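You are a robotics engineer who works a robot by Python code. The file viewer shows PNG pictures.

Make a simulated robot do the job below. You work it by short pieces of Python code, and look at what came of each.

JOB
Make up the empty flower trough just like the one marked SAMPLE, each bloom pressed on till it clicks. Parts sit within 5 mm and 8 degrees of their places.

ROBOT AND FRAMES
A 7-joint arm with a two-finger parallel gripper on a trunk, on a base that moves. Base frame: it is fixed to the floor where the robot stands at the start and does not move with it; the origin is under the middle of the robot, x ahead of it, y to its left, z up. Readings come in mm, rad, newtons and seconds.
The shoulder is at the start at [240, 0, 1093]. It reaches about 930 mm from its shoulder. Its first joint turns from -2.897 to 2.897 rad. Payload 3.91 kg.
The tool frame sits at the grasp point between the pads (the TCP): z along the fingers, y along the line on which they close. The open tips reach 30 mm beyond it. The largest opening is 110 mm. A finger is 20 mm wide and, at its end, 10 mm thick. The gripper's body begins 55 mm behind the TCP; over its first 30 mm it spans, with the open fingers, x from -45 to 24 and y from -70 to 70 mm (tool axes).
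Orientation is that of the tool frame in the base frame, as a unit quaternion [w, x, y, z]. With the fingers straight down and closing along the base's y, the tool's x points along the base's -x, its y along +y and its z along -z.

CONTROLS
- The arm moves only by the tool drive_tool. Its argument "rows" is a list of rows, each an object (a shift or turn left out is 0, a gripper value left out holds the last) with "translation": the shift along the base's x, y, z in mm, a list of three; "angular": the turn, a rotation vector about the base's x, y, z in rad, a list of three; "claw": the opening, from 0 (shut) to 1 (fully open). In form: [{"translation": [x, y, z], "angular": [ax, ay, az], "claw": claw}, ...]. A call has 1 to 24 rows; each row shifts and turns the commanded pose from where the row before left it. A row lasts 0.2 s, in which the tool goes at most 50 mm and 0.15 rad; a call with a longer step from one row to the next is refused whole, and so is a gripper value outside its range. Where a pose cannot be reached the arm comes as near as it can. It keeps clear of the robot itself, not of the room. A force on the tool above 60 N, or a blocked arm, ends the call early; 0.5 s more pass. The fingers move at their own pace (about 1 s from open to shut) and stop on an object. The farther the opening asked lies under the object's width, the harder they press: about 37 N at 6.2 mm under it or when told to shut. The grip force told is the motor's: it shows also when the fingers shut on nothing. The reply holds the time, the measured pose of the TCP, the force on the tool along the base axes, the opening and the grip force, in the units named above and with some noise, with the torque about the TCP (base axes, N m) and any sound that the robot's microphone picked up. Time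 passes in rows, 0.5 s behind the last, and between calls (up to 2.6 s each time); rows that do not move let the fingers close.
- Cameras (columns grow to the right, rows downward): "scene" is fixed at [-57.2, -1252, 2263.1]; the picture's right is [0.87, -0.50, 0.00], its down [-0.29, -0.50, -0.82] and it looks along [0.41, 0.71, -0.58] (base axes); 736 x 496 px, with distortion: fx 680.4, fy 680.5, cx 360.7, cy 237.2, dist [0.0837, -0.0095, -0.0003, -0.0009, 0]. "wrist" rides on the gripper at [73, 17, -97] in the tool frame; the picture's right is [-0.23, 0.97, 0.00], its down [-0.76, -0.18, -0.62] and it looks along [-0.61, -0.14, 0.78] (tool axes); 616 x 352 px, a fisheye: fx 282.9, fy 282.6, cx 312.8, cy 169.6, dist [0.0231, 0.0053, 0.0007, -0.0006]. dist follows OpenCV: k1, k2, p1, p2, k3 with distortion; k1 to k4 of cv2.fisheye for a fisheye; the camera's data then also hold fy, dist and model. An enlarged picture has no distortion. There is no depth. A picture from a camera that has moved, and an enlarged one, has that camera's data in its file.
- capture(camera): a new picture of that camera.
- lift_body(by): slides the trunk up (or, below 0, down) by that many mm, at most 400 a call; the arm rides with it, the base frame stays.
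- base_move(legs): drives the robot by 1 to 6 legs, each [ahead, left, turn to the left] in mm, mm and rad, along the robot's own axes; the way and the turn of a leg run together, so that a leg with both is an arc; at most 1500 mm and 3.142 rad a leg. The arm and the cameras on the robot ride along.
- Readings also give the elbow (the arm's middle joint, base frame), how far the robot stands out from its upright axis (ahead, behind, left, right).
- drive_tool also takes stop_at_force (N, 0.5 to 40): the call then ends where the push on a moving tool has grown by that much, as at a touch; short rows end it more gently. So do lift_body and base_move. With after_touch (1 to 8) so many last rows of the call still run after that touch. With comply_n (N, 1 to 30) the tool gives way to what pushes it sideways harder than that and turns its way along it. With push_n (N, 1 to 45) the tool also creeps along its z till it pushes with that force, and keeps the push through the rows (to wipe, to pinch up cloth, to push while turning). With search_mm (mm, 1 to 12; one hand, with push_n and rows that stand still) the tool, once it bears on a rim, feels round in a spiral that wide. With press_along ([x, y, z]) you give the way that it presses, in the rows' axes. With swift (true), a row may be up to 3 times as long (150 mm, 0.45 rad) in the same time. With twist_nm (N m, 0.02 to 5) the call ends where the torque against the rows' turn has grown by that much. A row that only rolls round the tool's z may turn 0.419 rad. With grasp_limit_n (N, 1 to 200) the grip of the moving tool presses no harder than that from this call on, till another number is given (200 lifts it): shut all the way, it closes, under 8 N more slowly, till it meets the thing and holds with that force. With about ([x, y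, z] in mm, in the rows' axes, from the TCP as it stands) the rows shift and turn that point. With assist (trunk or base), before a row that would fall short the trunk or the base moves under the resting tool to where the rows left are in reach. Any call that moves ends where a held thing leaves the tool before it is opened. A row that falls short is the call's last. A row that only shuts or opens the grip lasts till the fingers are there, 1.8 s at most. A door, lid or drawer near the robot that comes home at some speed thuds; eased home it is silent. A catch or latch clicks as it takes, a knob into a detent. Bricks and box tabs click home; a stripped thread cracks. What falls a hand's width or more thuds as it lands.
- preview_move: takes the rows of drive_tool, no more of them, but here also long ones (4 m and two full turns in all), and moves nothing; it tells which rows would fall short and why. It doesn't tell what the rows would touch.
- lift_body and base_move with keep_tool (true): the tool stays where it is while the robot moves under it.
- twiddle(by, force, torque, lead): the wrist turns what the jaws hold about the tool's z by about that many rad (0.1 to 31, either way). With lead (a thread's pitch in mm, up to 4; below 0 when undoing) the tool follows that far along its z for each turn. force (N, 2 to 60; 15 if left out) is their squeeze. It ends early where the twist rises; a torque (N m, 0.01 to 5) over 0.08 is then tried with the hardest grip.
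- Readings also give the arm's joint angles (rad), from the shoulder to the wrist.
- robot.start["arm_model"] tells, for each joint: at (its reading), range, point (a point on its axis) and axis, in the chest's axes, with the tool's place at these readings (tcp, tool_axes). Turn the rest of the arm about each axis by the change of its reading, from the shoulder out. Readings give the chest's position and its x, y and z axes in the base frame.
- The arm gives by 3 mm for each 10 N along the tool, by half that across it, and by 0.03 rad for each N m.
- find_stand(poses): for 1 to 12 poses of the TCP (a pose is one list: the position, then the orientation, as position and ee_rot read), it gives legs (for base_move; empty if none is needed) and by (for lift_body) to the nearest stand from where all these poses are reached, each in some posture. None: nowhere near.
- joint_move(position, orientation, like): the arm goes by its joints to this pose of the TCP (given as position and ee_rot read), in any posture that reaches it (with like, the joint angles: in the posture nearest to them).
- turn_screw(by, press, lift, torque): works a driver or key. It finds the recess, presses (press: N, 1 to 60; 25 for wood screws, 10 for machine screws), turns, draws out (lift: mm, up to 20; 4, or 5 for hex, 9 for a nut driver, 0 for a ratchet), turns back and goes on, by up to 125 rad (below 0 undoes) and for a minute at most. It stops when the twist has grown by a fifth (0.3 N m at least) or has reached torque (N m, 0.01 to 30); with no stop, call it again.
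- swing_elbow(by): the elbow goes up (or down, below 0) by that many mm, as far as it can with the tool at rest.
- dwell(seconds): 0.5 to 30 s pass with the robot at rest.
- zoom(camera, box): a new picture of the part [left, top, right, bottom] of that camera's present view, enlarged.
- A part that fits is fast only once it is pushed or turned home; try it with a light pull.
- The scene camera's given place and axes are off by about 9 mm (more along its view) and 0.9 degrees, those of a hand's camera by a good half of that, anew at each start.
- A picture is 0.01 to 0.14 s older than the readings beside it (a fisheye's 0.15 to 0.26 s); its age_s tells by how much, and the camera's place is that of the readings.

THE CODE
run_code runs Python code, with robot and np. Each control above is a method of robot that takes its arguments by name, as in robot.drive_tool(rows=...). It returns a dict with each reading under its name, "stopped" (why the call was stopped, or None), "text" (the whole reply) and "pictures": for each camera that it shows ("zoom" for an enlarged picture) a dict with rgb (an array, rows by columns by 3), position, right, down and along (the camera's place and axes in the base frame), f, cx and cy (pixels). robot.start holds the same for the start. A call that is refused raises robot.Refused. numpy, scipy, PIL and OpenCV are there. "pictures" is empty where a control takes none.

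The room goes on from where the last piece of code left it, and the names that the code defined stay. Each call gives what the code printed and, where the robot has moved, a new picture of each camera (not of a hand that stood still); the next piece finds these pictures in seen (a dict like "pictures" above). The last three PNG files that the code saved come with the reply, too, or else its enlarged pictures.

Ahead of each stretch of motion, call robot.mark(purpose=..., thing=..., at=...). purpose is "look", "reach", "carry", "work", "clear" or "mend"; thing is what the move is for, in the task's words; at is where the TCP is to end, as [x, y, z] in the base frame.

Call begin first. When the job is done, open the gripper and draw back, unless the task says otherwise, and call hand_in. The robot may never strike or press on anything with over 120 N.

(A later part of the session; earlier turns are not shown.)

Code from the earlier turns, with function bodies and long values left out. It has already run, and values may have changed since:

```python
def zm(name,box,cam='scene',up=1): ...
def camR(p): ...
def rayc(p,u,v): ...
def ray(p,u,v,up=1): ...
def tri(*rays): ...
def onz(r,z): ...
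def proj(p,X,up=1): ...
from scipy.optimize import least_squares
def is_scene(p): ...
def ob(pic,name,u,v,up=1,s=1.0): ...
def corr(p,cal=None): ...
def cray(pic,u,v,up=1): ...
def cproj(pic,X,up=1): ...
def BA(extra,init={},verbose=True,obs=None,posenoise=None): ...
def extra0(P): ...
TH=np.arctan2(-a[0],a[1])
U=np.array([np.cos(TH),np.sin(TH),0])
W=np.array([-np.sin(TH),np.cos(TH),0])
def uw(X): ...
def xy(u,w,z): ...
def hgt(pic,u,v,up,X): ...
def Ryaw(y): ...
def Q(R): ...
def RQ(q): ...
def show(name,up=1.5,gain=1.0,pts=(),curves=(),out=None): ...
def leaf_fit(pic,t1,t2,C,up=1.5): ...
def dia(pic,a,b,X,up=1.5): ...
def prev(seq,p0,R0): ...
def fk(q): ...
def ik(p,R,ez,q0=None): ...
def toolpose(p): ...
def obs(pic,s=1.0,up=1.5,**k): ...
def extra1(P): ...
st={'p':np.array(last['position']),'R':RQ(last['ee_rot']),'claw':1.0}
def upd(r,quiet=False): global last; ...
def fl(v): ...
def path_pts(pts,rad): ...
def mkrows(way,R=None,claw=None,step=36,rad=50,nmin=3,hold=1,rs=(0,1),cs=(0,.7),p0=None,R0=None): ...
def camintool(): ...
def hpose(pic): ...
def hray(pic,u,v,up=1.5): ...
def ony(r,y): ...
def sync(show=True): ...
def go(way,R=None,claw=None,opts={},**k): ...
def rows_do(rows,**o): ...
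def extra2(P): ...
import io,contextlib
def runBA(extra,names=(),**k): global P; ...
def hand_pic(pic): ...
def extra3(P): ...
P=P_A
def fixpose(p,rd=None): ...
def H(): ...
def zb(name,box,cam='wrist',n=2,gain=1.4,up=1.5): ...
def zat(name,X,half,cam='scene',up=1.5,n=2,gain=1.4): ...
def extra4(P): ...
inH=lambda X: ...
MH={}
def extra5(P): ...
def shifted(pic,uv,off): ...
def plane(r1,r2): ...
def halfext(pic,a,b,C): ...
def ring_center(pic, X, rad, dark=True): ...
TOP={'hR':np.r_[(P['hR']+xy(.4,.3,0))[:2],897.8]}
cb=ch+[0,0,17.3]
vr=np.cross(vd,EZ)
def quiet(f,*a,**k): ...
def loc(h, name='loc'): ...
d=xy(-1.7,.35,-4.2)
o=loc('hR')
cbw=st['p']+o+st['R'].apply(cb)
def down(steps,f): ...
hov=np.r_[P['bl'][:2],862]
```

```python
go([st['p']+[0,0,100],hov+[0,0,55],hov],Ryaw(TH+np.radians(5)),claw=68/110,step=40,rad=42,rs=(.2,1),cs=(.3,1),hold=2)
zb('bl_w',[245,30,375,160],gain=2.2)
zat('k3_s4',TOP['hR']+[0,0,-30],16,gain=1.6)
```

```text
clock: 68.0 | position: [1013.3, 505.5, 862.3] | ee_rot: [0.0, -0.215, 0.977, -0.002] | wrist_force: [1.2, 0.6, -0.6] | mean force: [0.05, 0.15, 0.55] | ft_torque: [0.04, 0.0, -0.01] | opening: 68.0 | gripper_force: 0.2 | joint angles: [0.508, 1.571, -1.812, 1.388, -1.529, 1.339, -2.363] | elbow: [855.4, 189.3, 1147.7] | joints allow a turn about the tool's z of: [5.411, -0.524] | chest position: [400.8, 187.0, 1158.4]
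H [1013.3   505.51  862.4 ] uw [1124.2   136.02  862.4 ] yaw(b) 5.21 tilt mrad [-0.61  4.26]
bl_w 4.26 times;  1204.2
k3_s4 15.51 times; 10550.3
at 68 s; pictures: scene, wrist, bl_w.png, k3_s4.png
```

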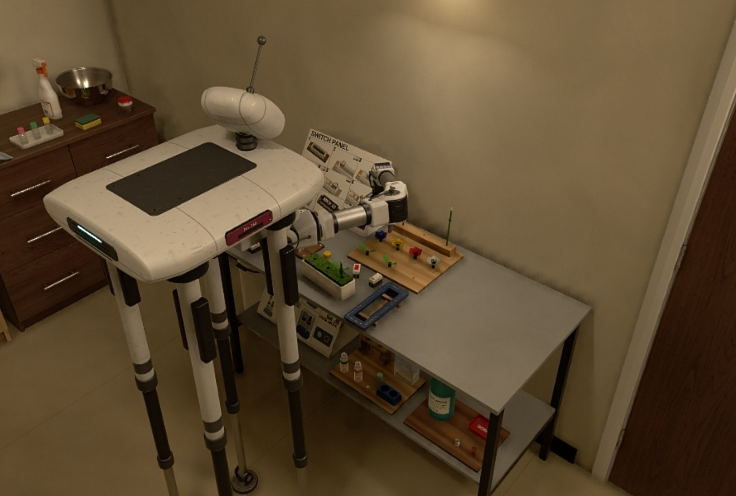

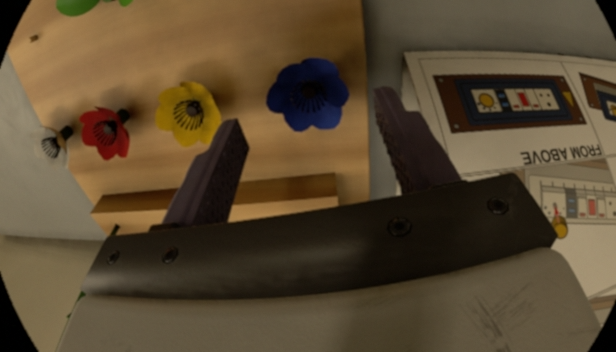

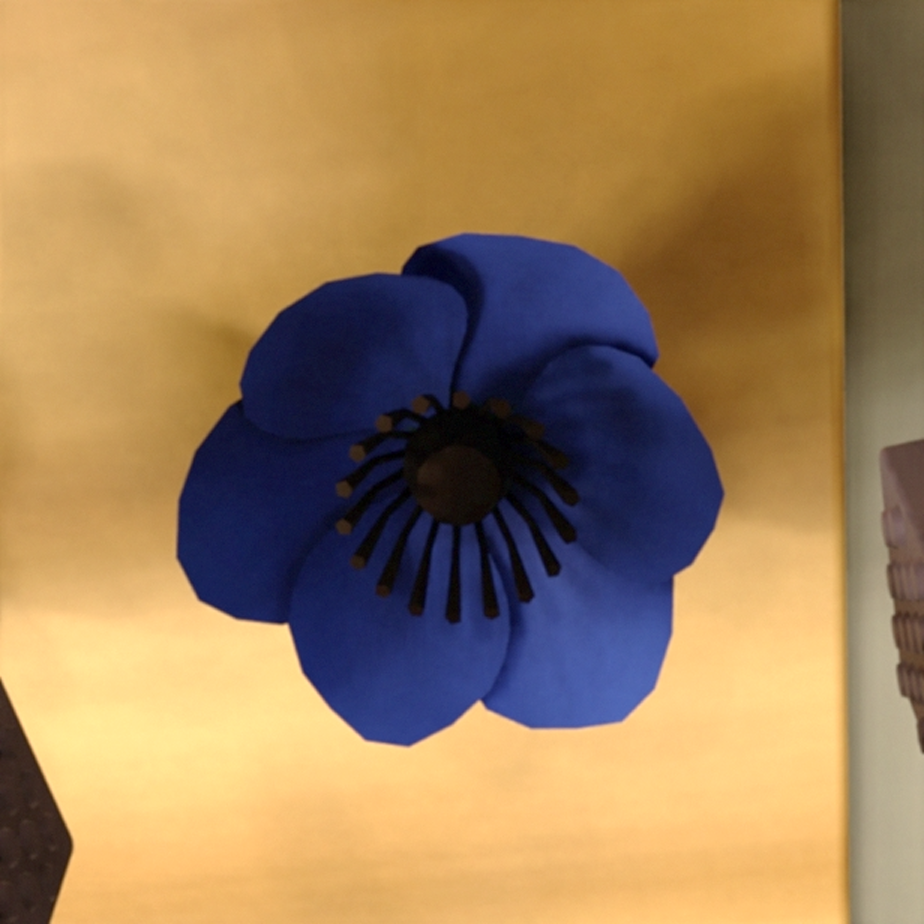

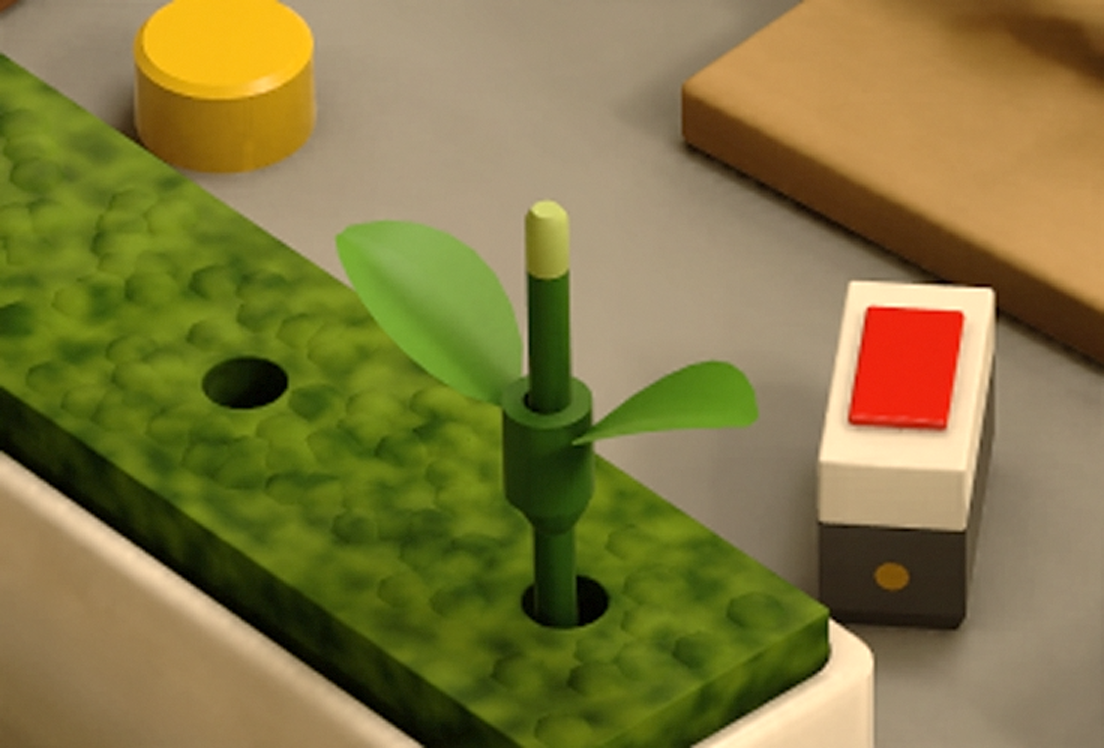

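```python
print('dome',uw(onz(cray('bl_w',458,485,1.5),P['bl'][2])),uw(P['bl']), tri(cray('bl_w',458,485,1.5),cray('sc_l1',631,146,1.5),cray('s1_w2',293,107,1.5)))
stam=[(461,398),(421,403),(384,422),(357,452),(343,489),(344,526),(358,562),(383,591),(416,611),(454,618),(491,613),(526,596),(554,570),(571,536),(573,498)]
def circ(pts):
    pts=np.array(pts)[:,:2]; s=least_squares(lambda x:np.linalg.norm(pts-x[:2],axis=1)-x[2],[*pts.mean(0),10]); return s.x,np.abs(s.fun).max()
for z in (801,802,803,804):
    x,e=circ([onz(cray('bl_w',*t,1.5),z) for t in stam]); print(z,uw(np.r_[x[:2],z]),x[2],e)
for z in (804,805.5,807):
    print(z,[(round(float(np.linalg.norm(d[:2])),1),round(float(np.degrees(np.arctan2(d[1],d[0]))),1)) for d in [uw(onz(cray('bl_w',*t,1.5),z)-P['bl']) for t in [(719,469),(639,704),(388,743),(178,533),(306,296),(595,257)]]])
zat('bl_s',P['bl'],16,gain=1.6)
```

```text
dome [1124.99  135.88  797.47] [1124.23  136.69  797.47] (array([1013.21,  505.54,  798.2 ]), [0.5, 0.4, 0.2])
801 [1126.14  135.75  801.  ] 10.788109576140634 0.11092811142437142
802 [1125.7   135.83  802.  ] 10.72029953924901 0.11023085862238702
803 [1125.27  135.91  803.  ] 10.652489502356943 0.10953360581936522
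804 [1124.84  135.98  804.  ] 10.584679465465115 0.10883635301552452
804 [(23.1, 90.7), (26.7, 31.7), (26.2, -25.1), (26.5, -91.8), (22.9, -152.3), (24.5, 145.3)]
805.5 [(23.1, 92.3), (25.9, 32.7), (25.3, -25.5), (26.2, -93.2), (23.2, -153.3), (24.8, 145.9)]
807 [(23.0, 93.9), (25.2, 33.7), (24.5, -25.9), (25.9, -94.7), (23.5, -154.2), (25.2, 146.5)]
bl_s 15.51 times; 10550.3
at 68 s; pictures: bl_s.png
```

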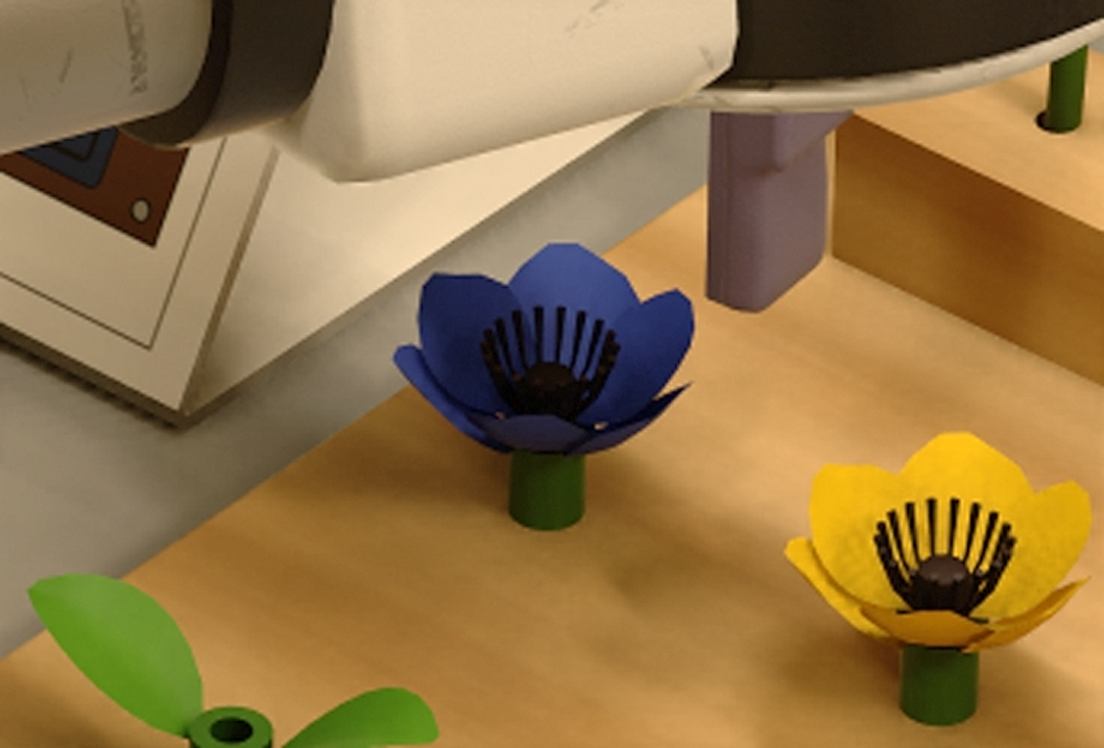

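```python
tgt=xy(1124.8,136.0,821.5)
r=go(tgt,Ryaw(TH+np.radians(.5)),step=7,opts=dict(stop_at_force=4))
zb('bl_w2',[230,50,390,210],gain=2.5)
if not r['stopped']:
    c=ring_center('bl_w2',np.r_[tgt[:2],797.6],4,dark=False);print(inH(c[0]),c[1:])
zat('bl_s2',P['bl'],16,gain=1.6)
```

```text
clock: 70.4 | position: [1013.9, 506.0, 821.9] | ee_rot: [-0.001, -0.172, 0.985, 0.0] | wrist_force: [-0.4, -0.4, 0.2] | ft_torque: [0.02, -0.01, 0.02] | opening: 68.0 | gripper_force: 0.0 | joint angles: [0.492, 1.513, -1.85, 1.349, -1.566, 1.285, -2.285] | elbow: [852.4, 198.3, 1130.0] | joints allow a turn about the tool's z of: [5.236, -0.698] | chest position: [400.8, 187.0, 1158.4]
H [1013.73  506.22  821.59] uw [1124.84  136.55  821.59] yaw(b) 0.17 tilt mrad [1.04 0.6 ]
bl_w2 3.54 times;  1001.3
[ 1.07  0.39 23.99] (np.float64(3.8977470521288407), np.float64(0.12834910958865353))
bl_s2 15.51 times; 10550.3
at 70 s; pictures: scene, wrist, bl_w2.png, bl_s2.png
```

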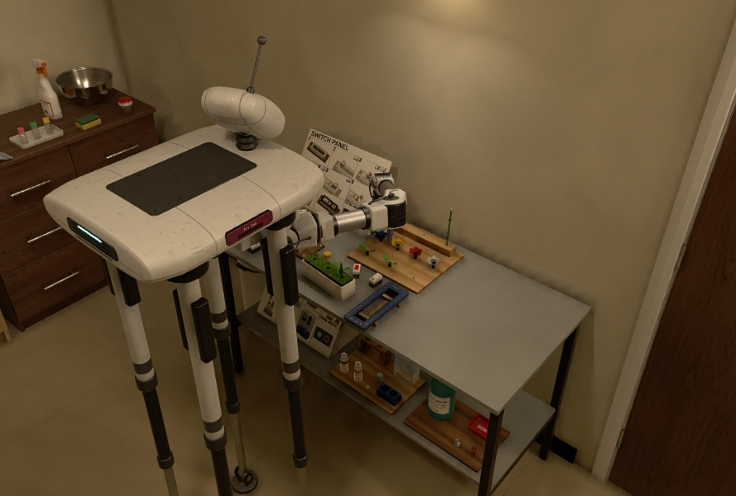

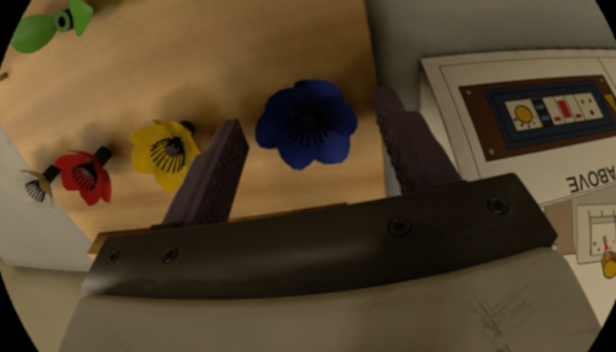

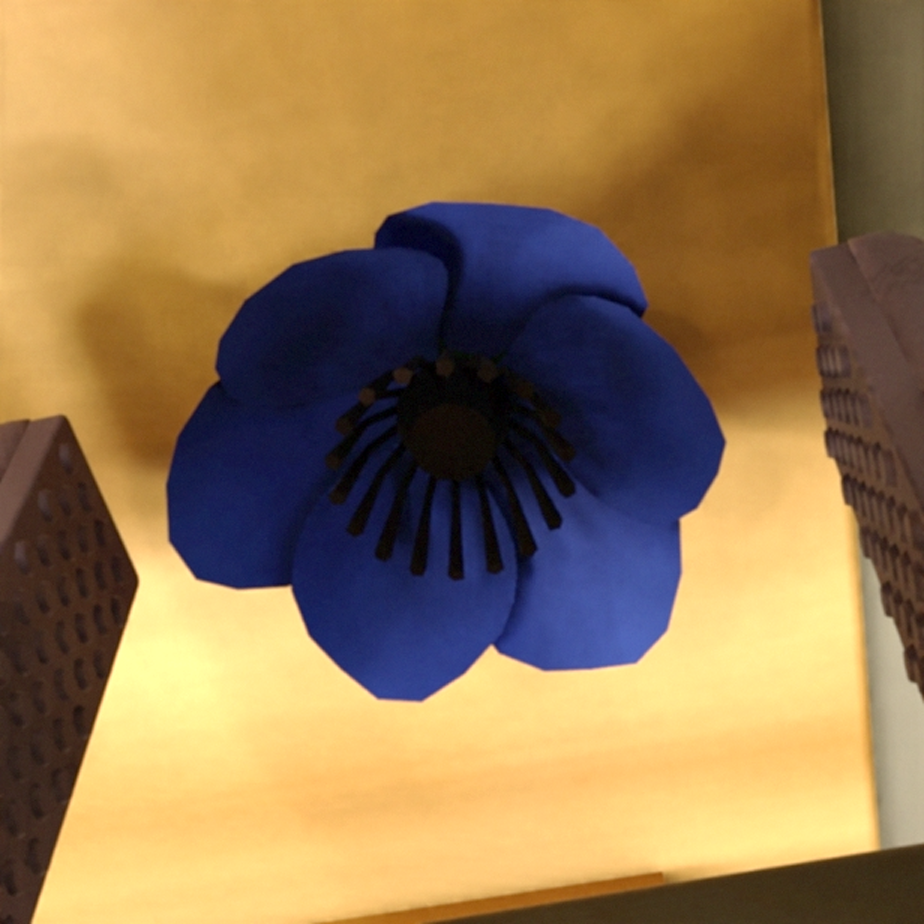

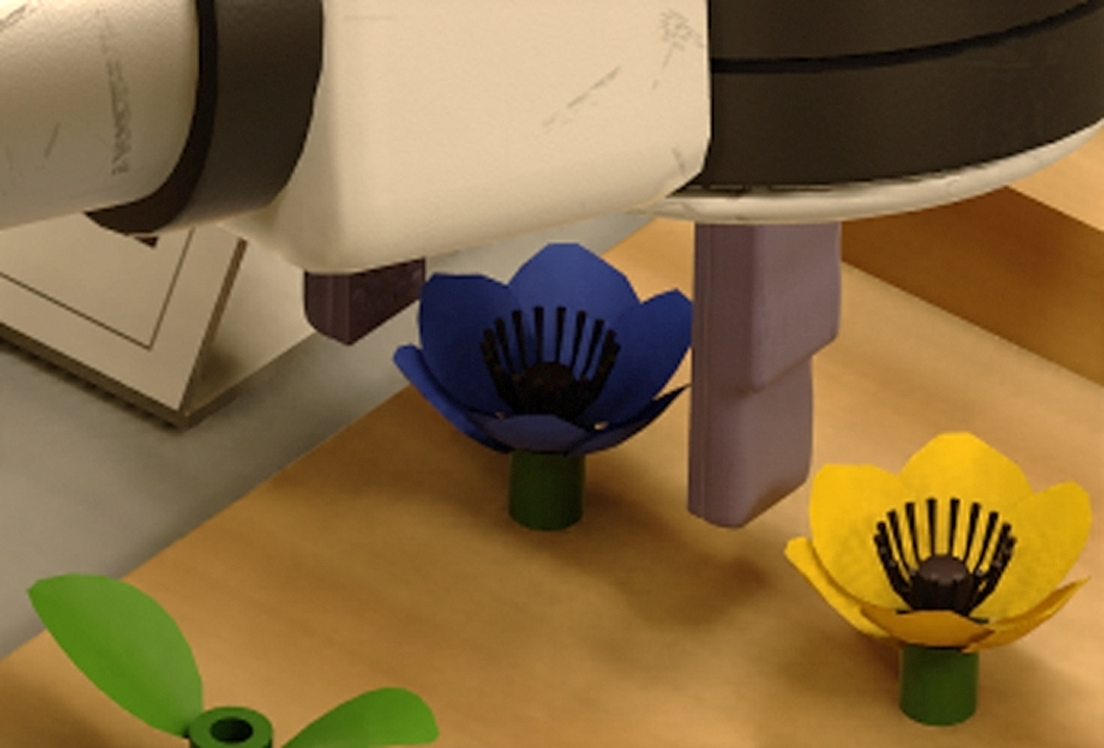

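```python
r=rows_do([{'claw':38/110}],grasp_limit_n=12)
zb('bl_w3',[230,50,390,210],gain=2.5)
zat('bl_s3',P['bl'],16,gain=1.6)
```

```text
clock: 72.4 | position: [1013.9, 505.5, 821.9] | ee_rot: [0.0, -0.172, 0.985, 0.0] | wrist_force: [0.0, -0.6, 0.0] | mean force: [0.02, -0.02, -0.18] | ft_torque: [0.02, 0.01, -0.02] | opening: 48.9 | gripper_force: 10.1 | joint angles: [0.494, 1.513, -1.852, 1.351, -1.566, 1.285, -2.285] | elbow: [852.4, 198.3, 1130.0] | joints allow a turn about the tool's z of: [5.236, -0.698] | chest position: [400.8, 187.0, 1158.4]
H [1013.71  505.72  821.56] uw [1124.65  136.08  821.56] yaw(b) 0.16 tilt mrad [-0.36  0.33]
bl_w3 3.54 times;  1001.3
bl_s3 15.51 times; 10550.3
at 72 s; pictures: scene, wrist, bl_w3.png, bl_s3.png
```

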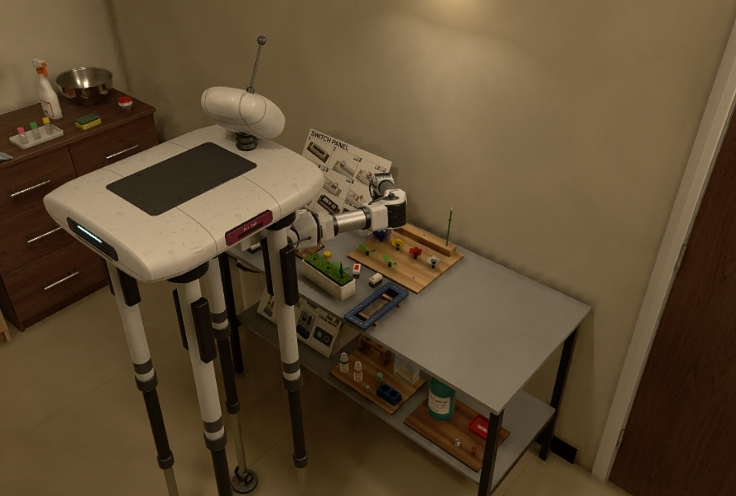

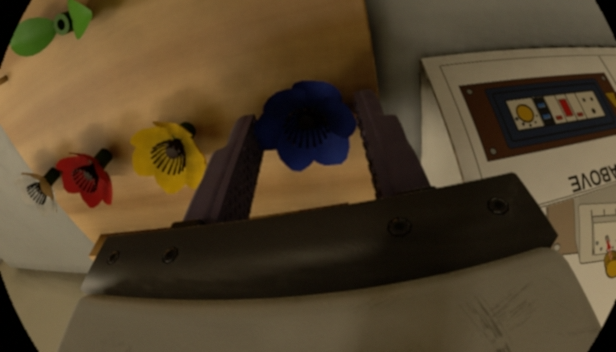

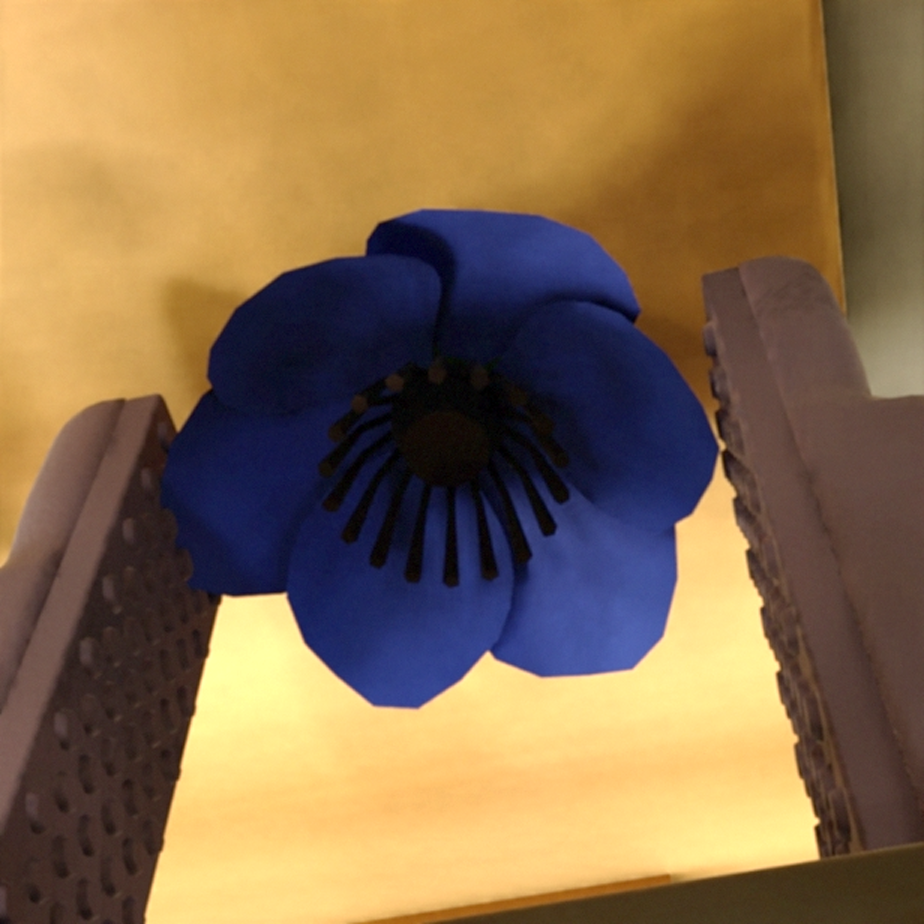

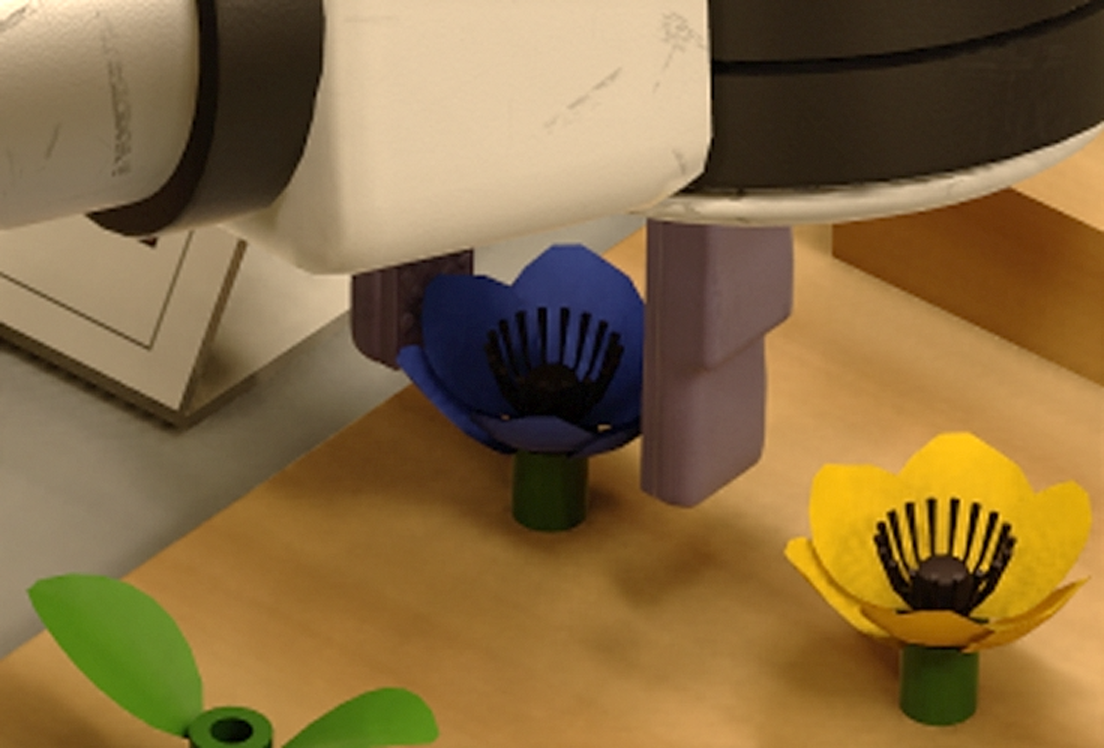

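```python
zg=st['p'][2]; dome=onz(hray('bl_w3',446,448),zg-797.6); print(dome)
sb=np.array([dome[0],dome[1],zg-769.5])
print('stem top',hgt('k3_s4',546.5,209,1.5,TOP['hR']),cproj('k3_s4',TOP['hR'],1.5))
Rg=Ryaw(TH+np.radians(-6.5)); hov=TOP['hR']+[0,0,8]-Rg.apply(sb)
robot.mark(purpose='carry',thing='blue bloom',at=fl(hov-[0,0,19]))
go([np.r_[st['p'][:2],hov[2]+32],hov+[0,0,32],hov],Rg,claw=0.2,step=36,rad=95,rs=(.25,.9),hold=2,opts=dict(grasp_limit_n=25))
zb('bl_w4',[230,50,390,210],gain=2.5)
zb('bl_w5',[340,0,500,110],gain=1.8)
zat('bl_s4',TOP['hR']+[0,0,-5],16,gain=1.6)
```

```text
[ 0.65 -0.29 23.96]
stem top (np.float64(897.4), np.float64(0.2)) [547.68 206.71]
clock: 76.9 | position: [754.5, 330.3, 958.3] | ee_rot: [0.0, -0.117, 0.993, 0.002] | wrist_force: [-0.2, 0.5, -0.5] | mean force: [-0.26, -0.19, -0.51] | ft_torque: [-0.04, 0.02, 0.01] | opening: 48.4 | gripper_force: 21.7 | joint angles: [1.197, 1.806, -1.628, 2.539, -1.482, 1.34, -1.714] | elbow: [752.8, -24.2, 1241.9] | joints allow a turn about the tool's z of: [4.712, -1.222] | chest position: [400.8, 187.0, 1158.4]
H [754.34 330.21 958.09] uw [821.42  57.82 958.09] yaw(b) -6.21 tilt mrad [ 0.42 -3.82]
bl_w4 3.54 times;  1001.3
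bl_w5 2.76 times;  780.7
bl_s4 15.51 times; 10550.3
at 77 s; pictures: scene, wrist, bl_w4.png, bl_w5.png, bl_s4.png
```

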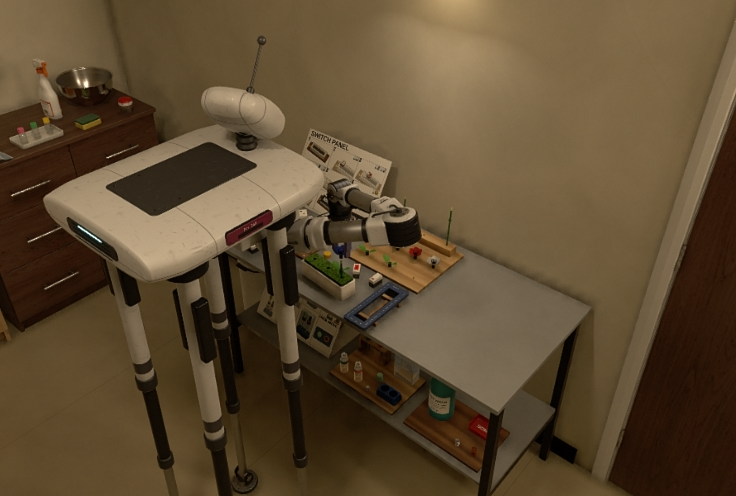

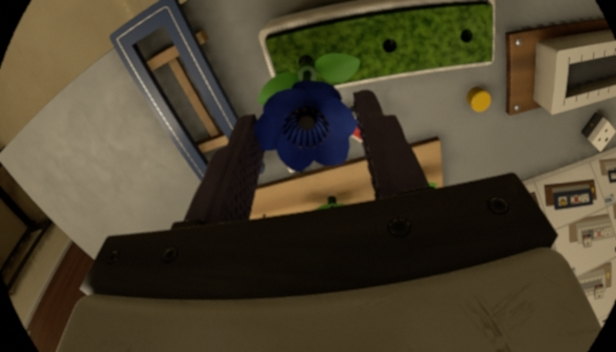

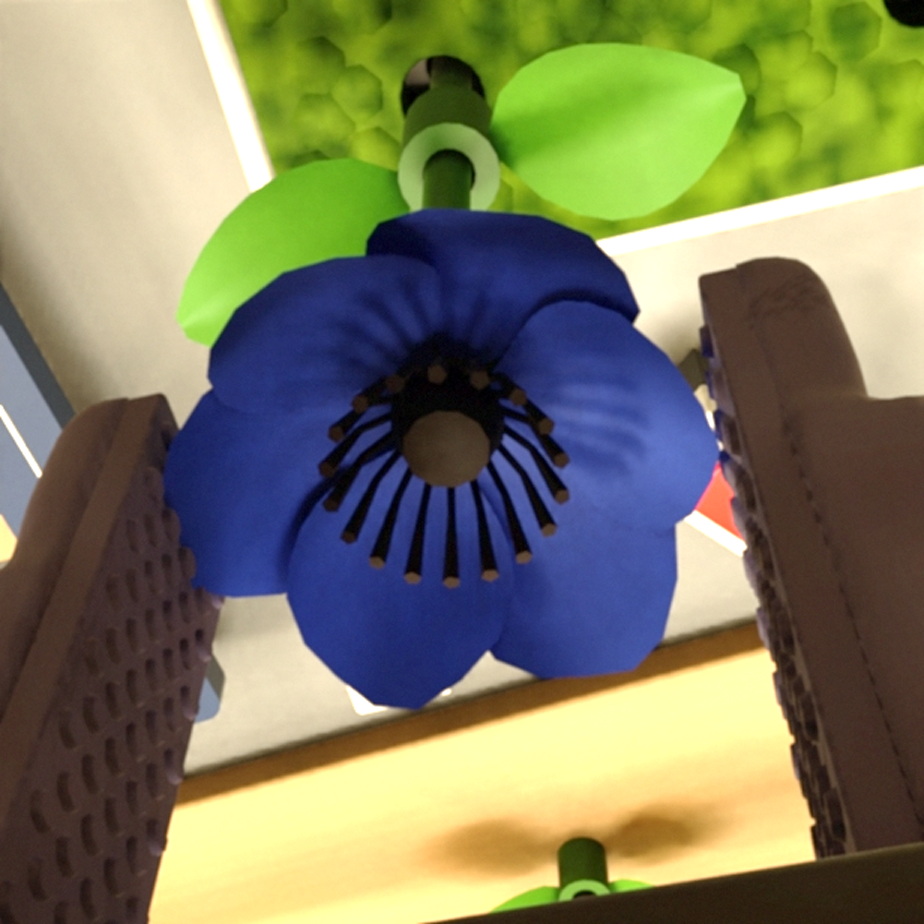

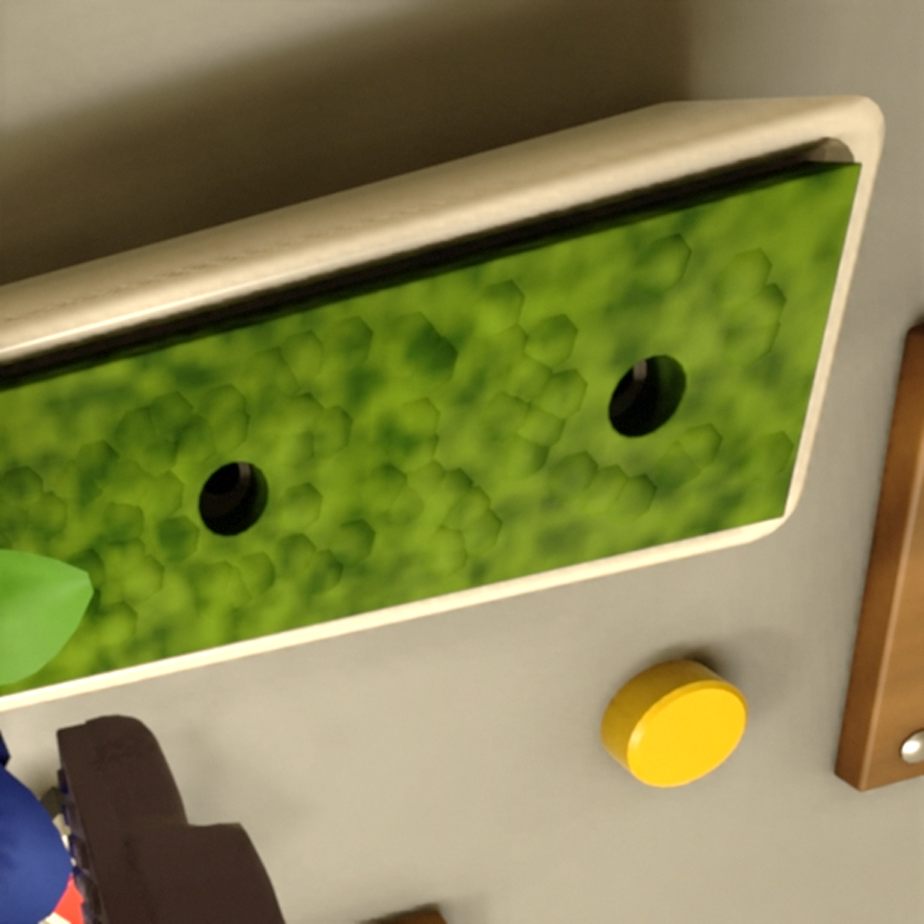

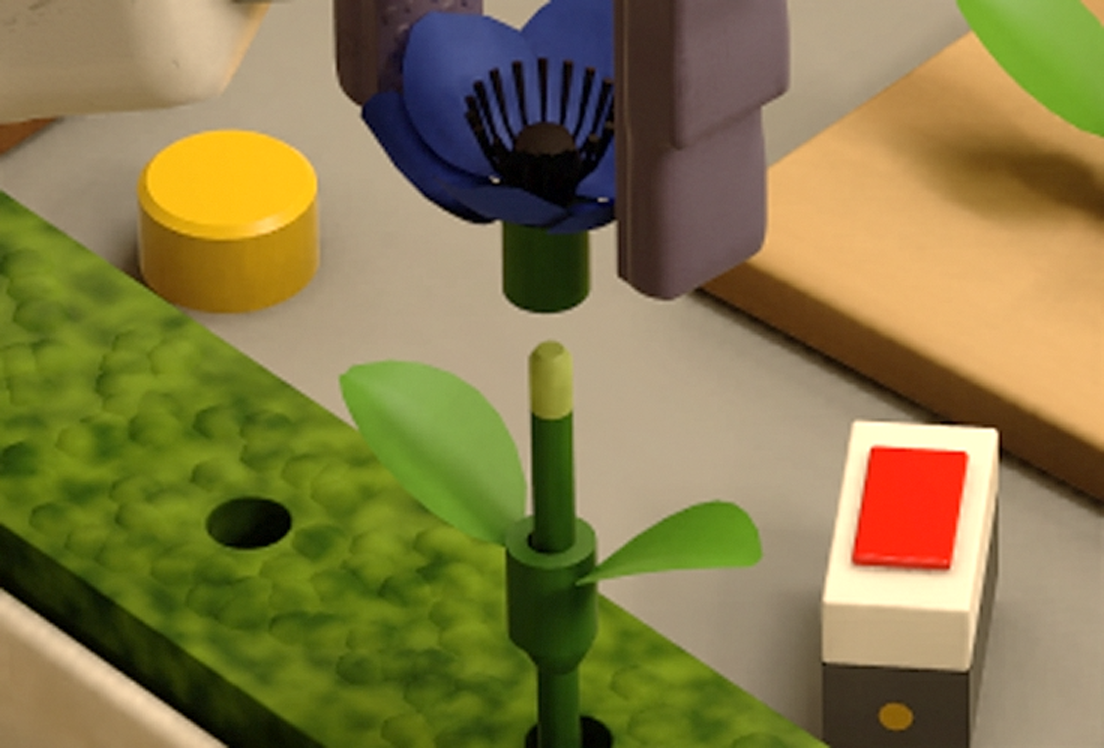

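```python
for h in ('hM','hL'):
    a=ring_center('bl_w5',MH[h],6.35); print(h,uw(MH[h]-a[0]),a[1:])
o=loc('hR')
t2=onz(cray('bl_s4',550,349,1.5),897.6); print('top from scene',uw(t2-P['hR']))
print('top in k3_w5 rel collar',uw(onz(cray('k3_w5',438,724,1.5),897.6)-onz(cray('k3_w5',446,475,1.5),863.4)))
sw_=st['p']+o+st['R'].apply(sb); print('socket - top',uw(sw_-t2), 'scene',uw(onz(cray('bl_s4',547,286,1.5),sw_[2])-t2))
A=onz(cray('bl_w4',741,85,1.5),876.5);B=onz(cray('bl_w4',182,329,1.5),876.5);print('leaf angle',np.degrees(np.arctan2((B-A)@W,(B-A)@U)),np.linalg.norm(B-A))
```

```text
hM [-0.05  0.48  0.  ] (np.float64(6.214725348129309), np.float64(0.012408118128165224))
hL [0.13 0.25 0.  ] (np.float64(6.202270252868322), np.float64(0.04915527210469195))
loc hR [0.01 0.66 0.  ] 6.21 0.177
top from scene [ 0.1   0.33 84.28]
top in k3_w5 rel collar [ 0.18 -0.08 34.2 ]
socket - top [0.49 1.08 8.43] scene [2.45 2.59 8.43]
leaf angle -85.54603104396031 74.31670697719143
at 77 s; pictures: loc.png
```

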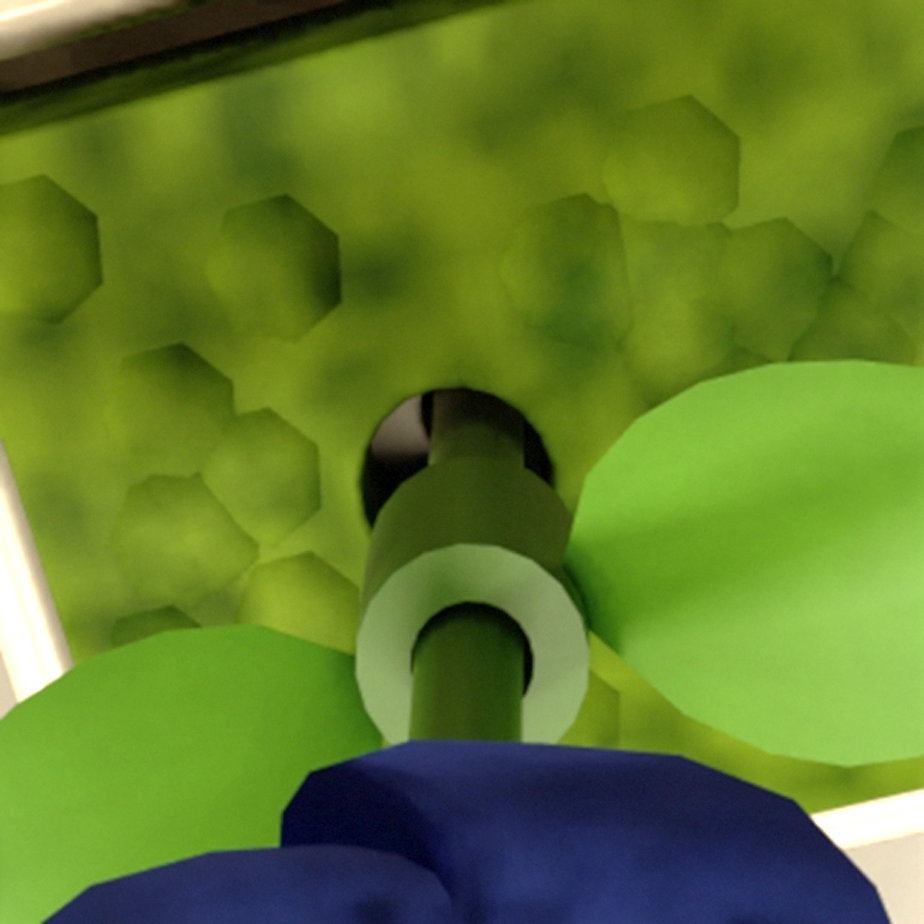

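```python
sb[2]=dome[2]+26.5
print('dome tri',uw(tri(shifted('bl_w4',(446,448),o),cray('bl_s4',545,139,1.5))[0]-t2))
TOP['hR']=t2
d=xy(-.5,-.85,-6.5)
rows_do([{'translation':fl(d*k)} for k in (.3,.4,.3)]+[{}])
o=loc('hM'); print('socket - top',uw(st['p']+o+st['R'].apply(sb)-t2))
zat('bl_s5',TOP['hR']+[0,0,-5],16,gain=1.6)
```

```text
dome tri [ 0.82  0.84 35.88]
clock: 77.8 | position: [752.8, 329.4, 951.0] | ee_rot: [0.0, -0.117, 0.993, 0.002] | wrist_force: [-0.3, 0.4, 0.6] | ft_torque: [-0.01, -0.02, -0.01] | opening: 48.4 | gripper_force: 22.2 | joint angles: [1.196, 1.799, -1.651, 2.543, -1.504, 1.333, -1.709] | elbow: [751.7, -24.2, 1239.6] | joints allow a turn about the tool's z of: [4.712, -1.222] | chest position: [400.8, 187.0, 1158.4]
H [753.3  329.82 950.99] uw [820.3   57.81 950.99] yaw(b) -6.19 tilt mrad [-0.16 -3.77]
loc hM [1.26 0.52 0.  ] 6.21 0.006
socket - top [0.65 0.91 2.93]
bl_s5 15.51 times; 10550.3
at 78 s; pictures: scene, wrist, loc.png, bl_s5.png
```

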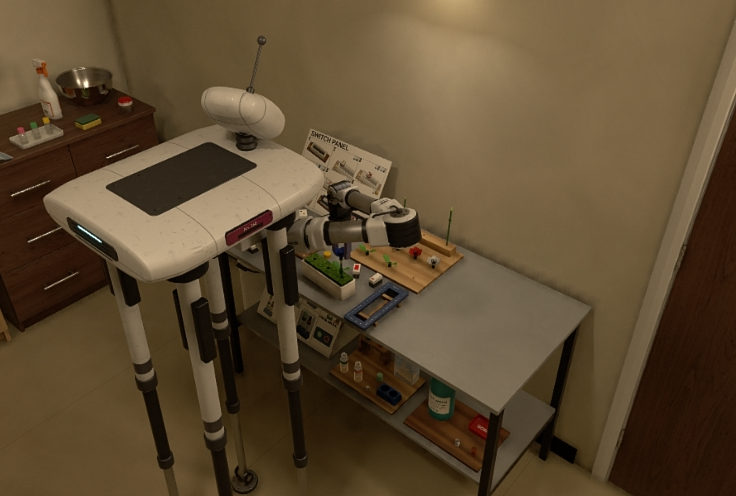

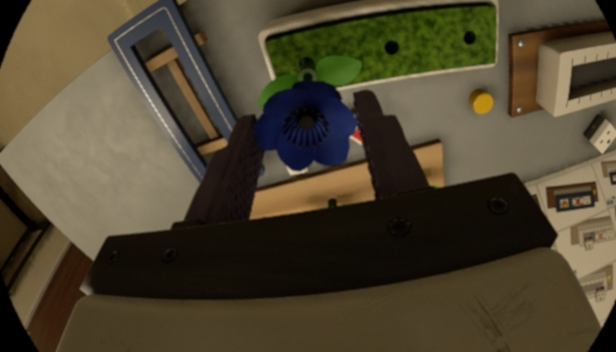

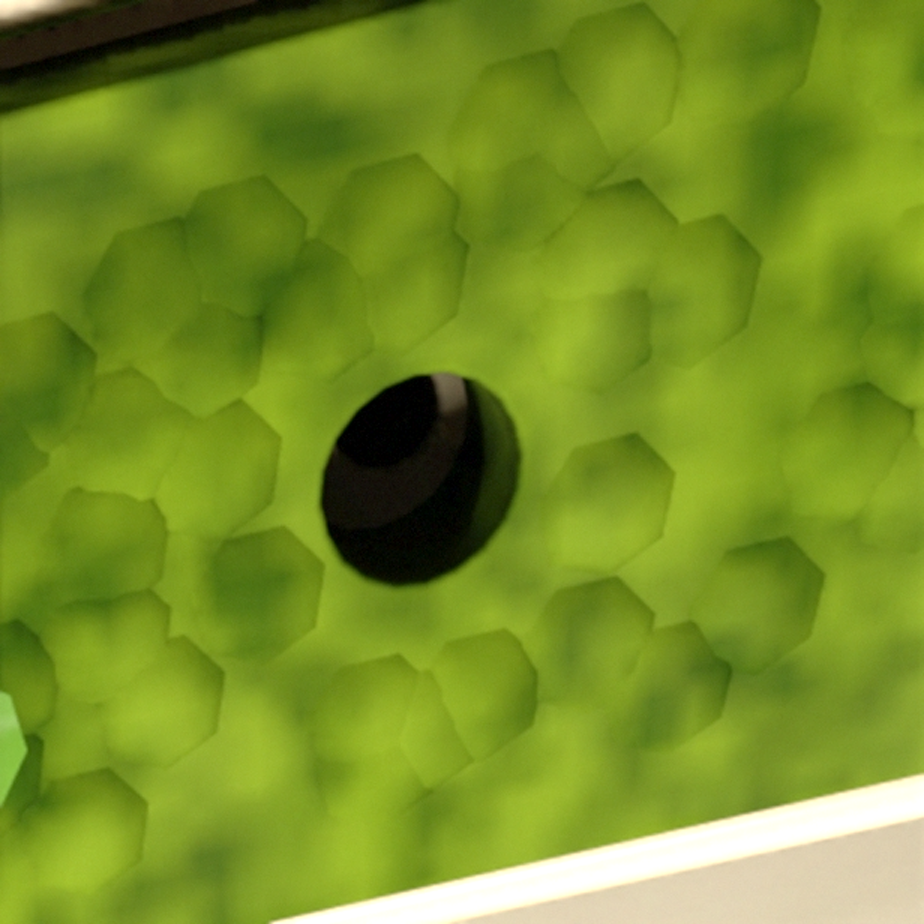

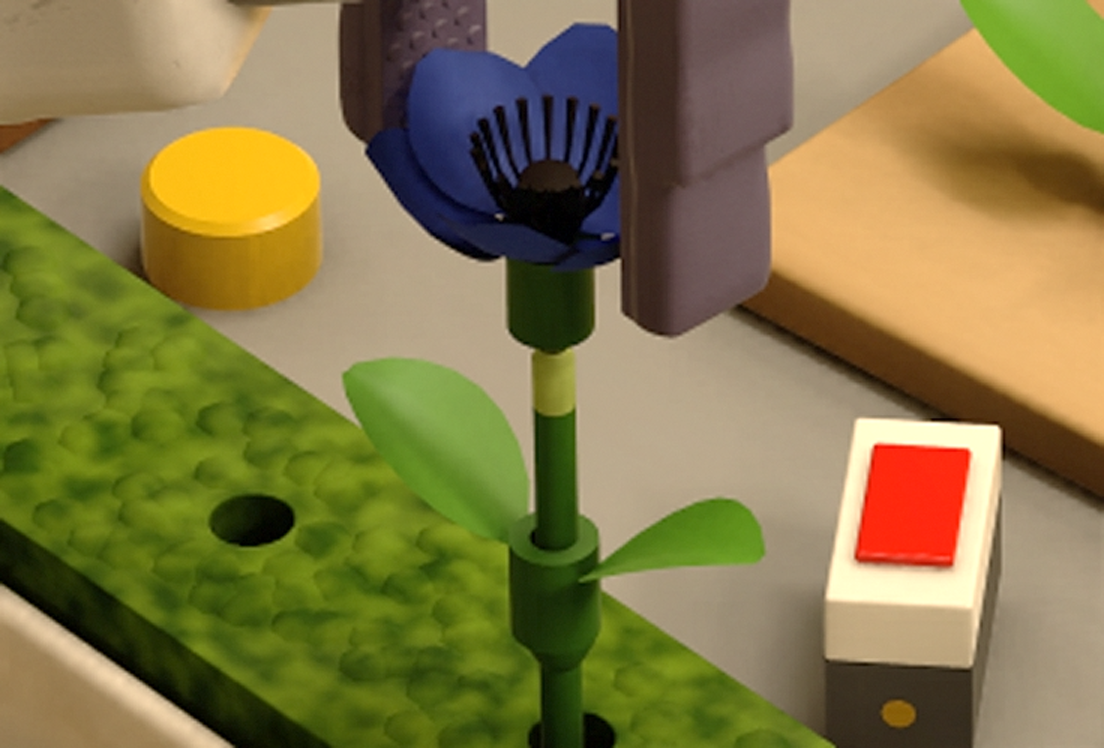

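```python
robot.mark(purpose='work',thing='blue bloom',at=fl(np.r_[st['p'][:2],886.8+sb[2]]))
r=rows_do([{'translation':fl(xy(-.45,-.65,-.8))}]+[{'translation':[0,0,-1.5]}]*10,stop_at_force=5)
print('socket bottom',st['p'][2]-sb[2])
zat('bl_s6',TOP['hR']+[0,0,-5],16,gain=1.6)
zb('bl_w6',[230,50,390,210],gain=2.5)
```

```text
clock: 80.9 | position: [753.2, 329.9, 936.8] | ee_rot: [0.0, -0.117, 0.993, 0.001] | wrist_force: [0.3, 0.3, 1.9] | ft_torque: [-0.09, -0.04, -0.01] | opening: 48.4 | gripper_force: 21.8 | joint angles: [1.187, 1.785, -1.698, 2.541, -1.553, 1.319, -1.698] | elbow: [756.8, -22.6, 1229.4] | joints allow a turn about the tool's z of: [4.712, -1.222] | chest position: [400.8, 187.0, 1158.4] | heard: snap | stopped in row 11: the force on the tool changed by as much as was asked; the commanded pose now lies on the row's line, as far along as the tool got
H [753.62 329.18 937.13] uw [820.39  57.09 937.13] yaw(b) -6.21 tilt mrad [ 0.07 -2.16]
socket bottom 886.6624362799496
bl_s6 15.51 times; 10550.3
bl_w6 3.54 times;  1001.3
at 81 s; pictures: scene, wrist, bl_s6.png, bl_w6.png
```

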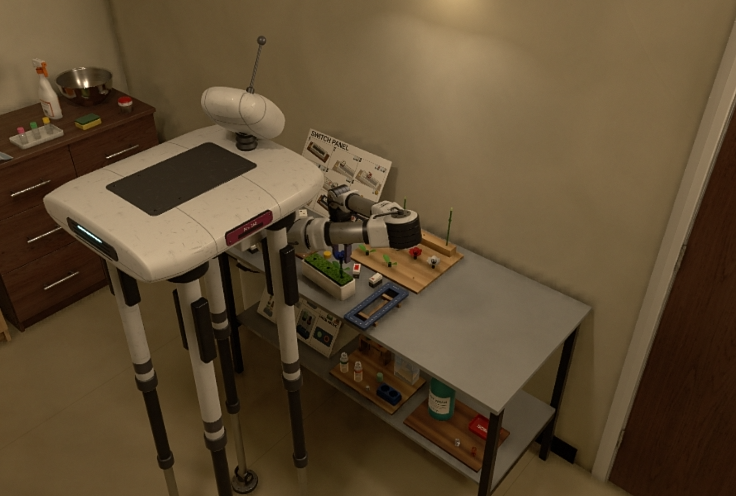

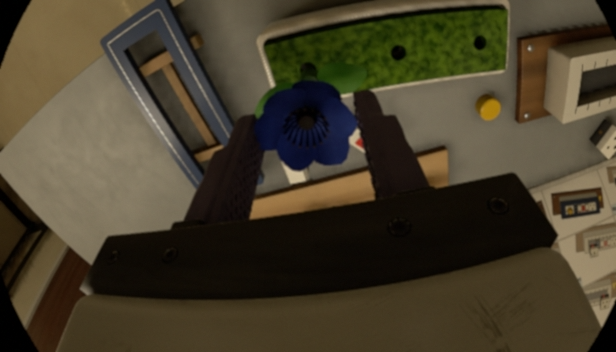

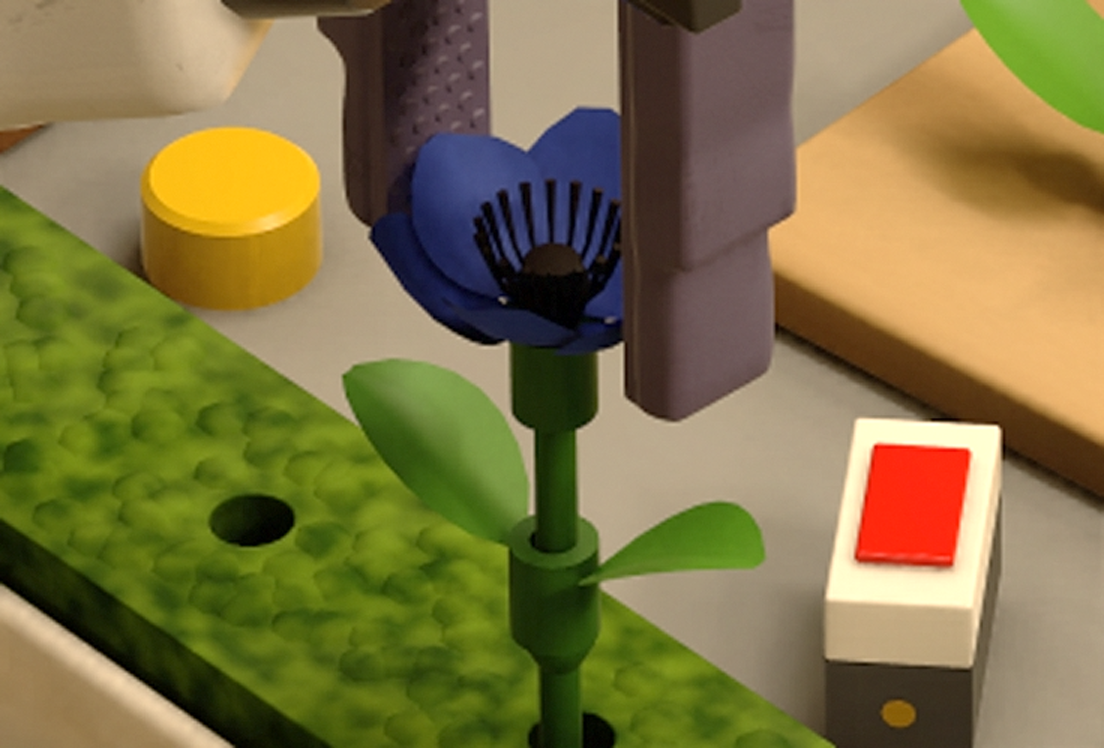

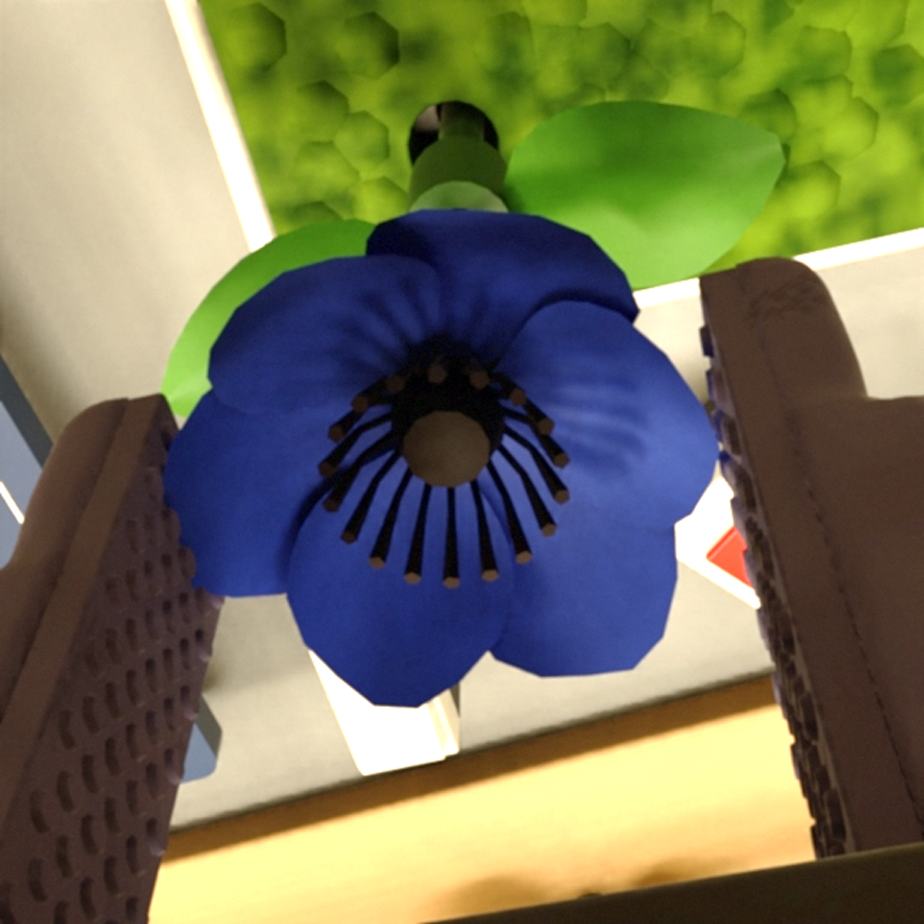

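```python
r=rows_do([{'translation':[0,0,1.5]}]*3,stop_at_force=4)
zat('bl_s7',TOP['hR']+[0,0,-5],16,gain=1.6)
```

```text
clock: 81.9 | position: [754.5, 329.1, 941.3] | ee_rot: [0.0, -0.117, 0.993, 0.002] | wrist_force: [-0.2, 0.9, 0.9] | ft_torque: [0.0, -0.01, 0.02] | opening: 48.4 | gripper_force: 22.3 | joint angles: [1.192, 1.791, -1.686, 2.543, -1.539, 1.323, -1.703] | elbow: [754.4, -23.0, 1230.9] | joints allow a turn about the tool's z of: [4.712, -1.222] | chest position: [400.8, 187.0, 1158.4]
H [754.17 328.49 941.37] uw [820.68  56.26 941.37] yaw(b) -6.21 tilt mrad [ 0.92 -3.73]
bl_s7 15.51 times; 10550.3
at 82 s; pictures: scene, wrist, bl_s7.png
```

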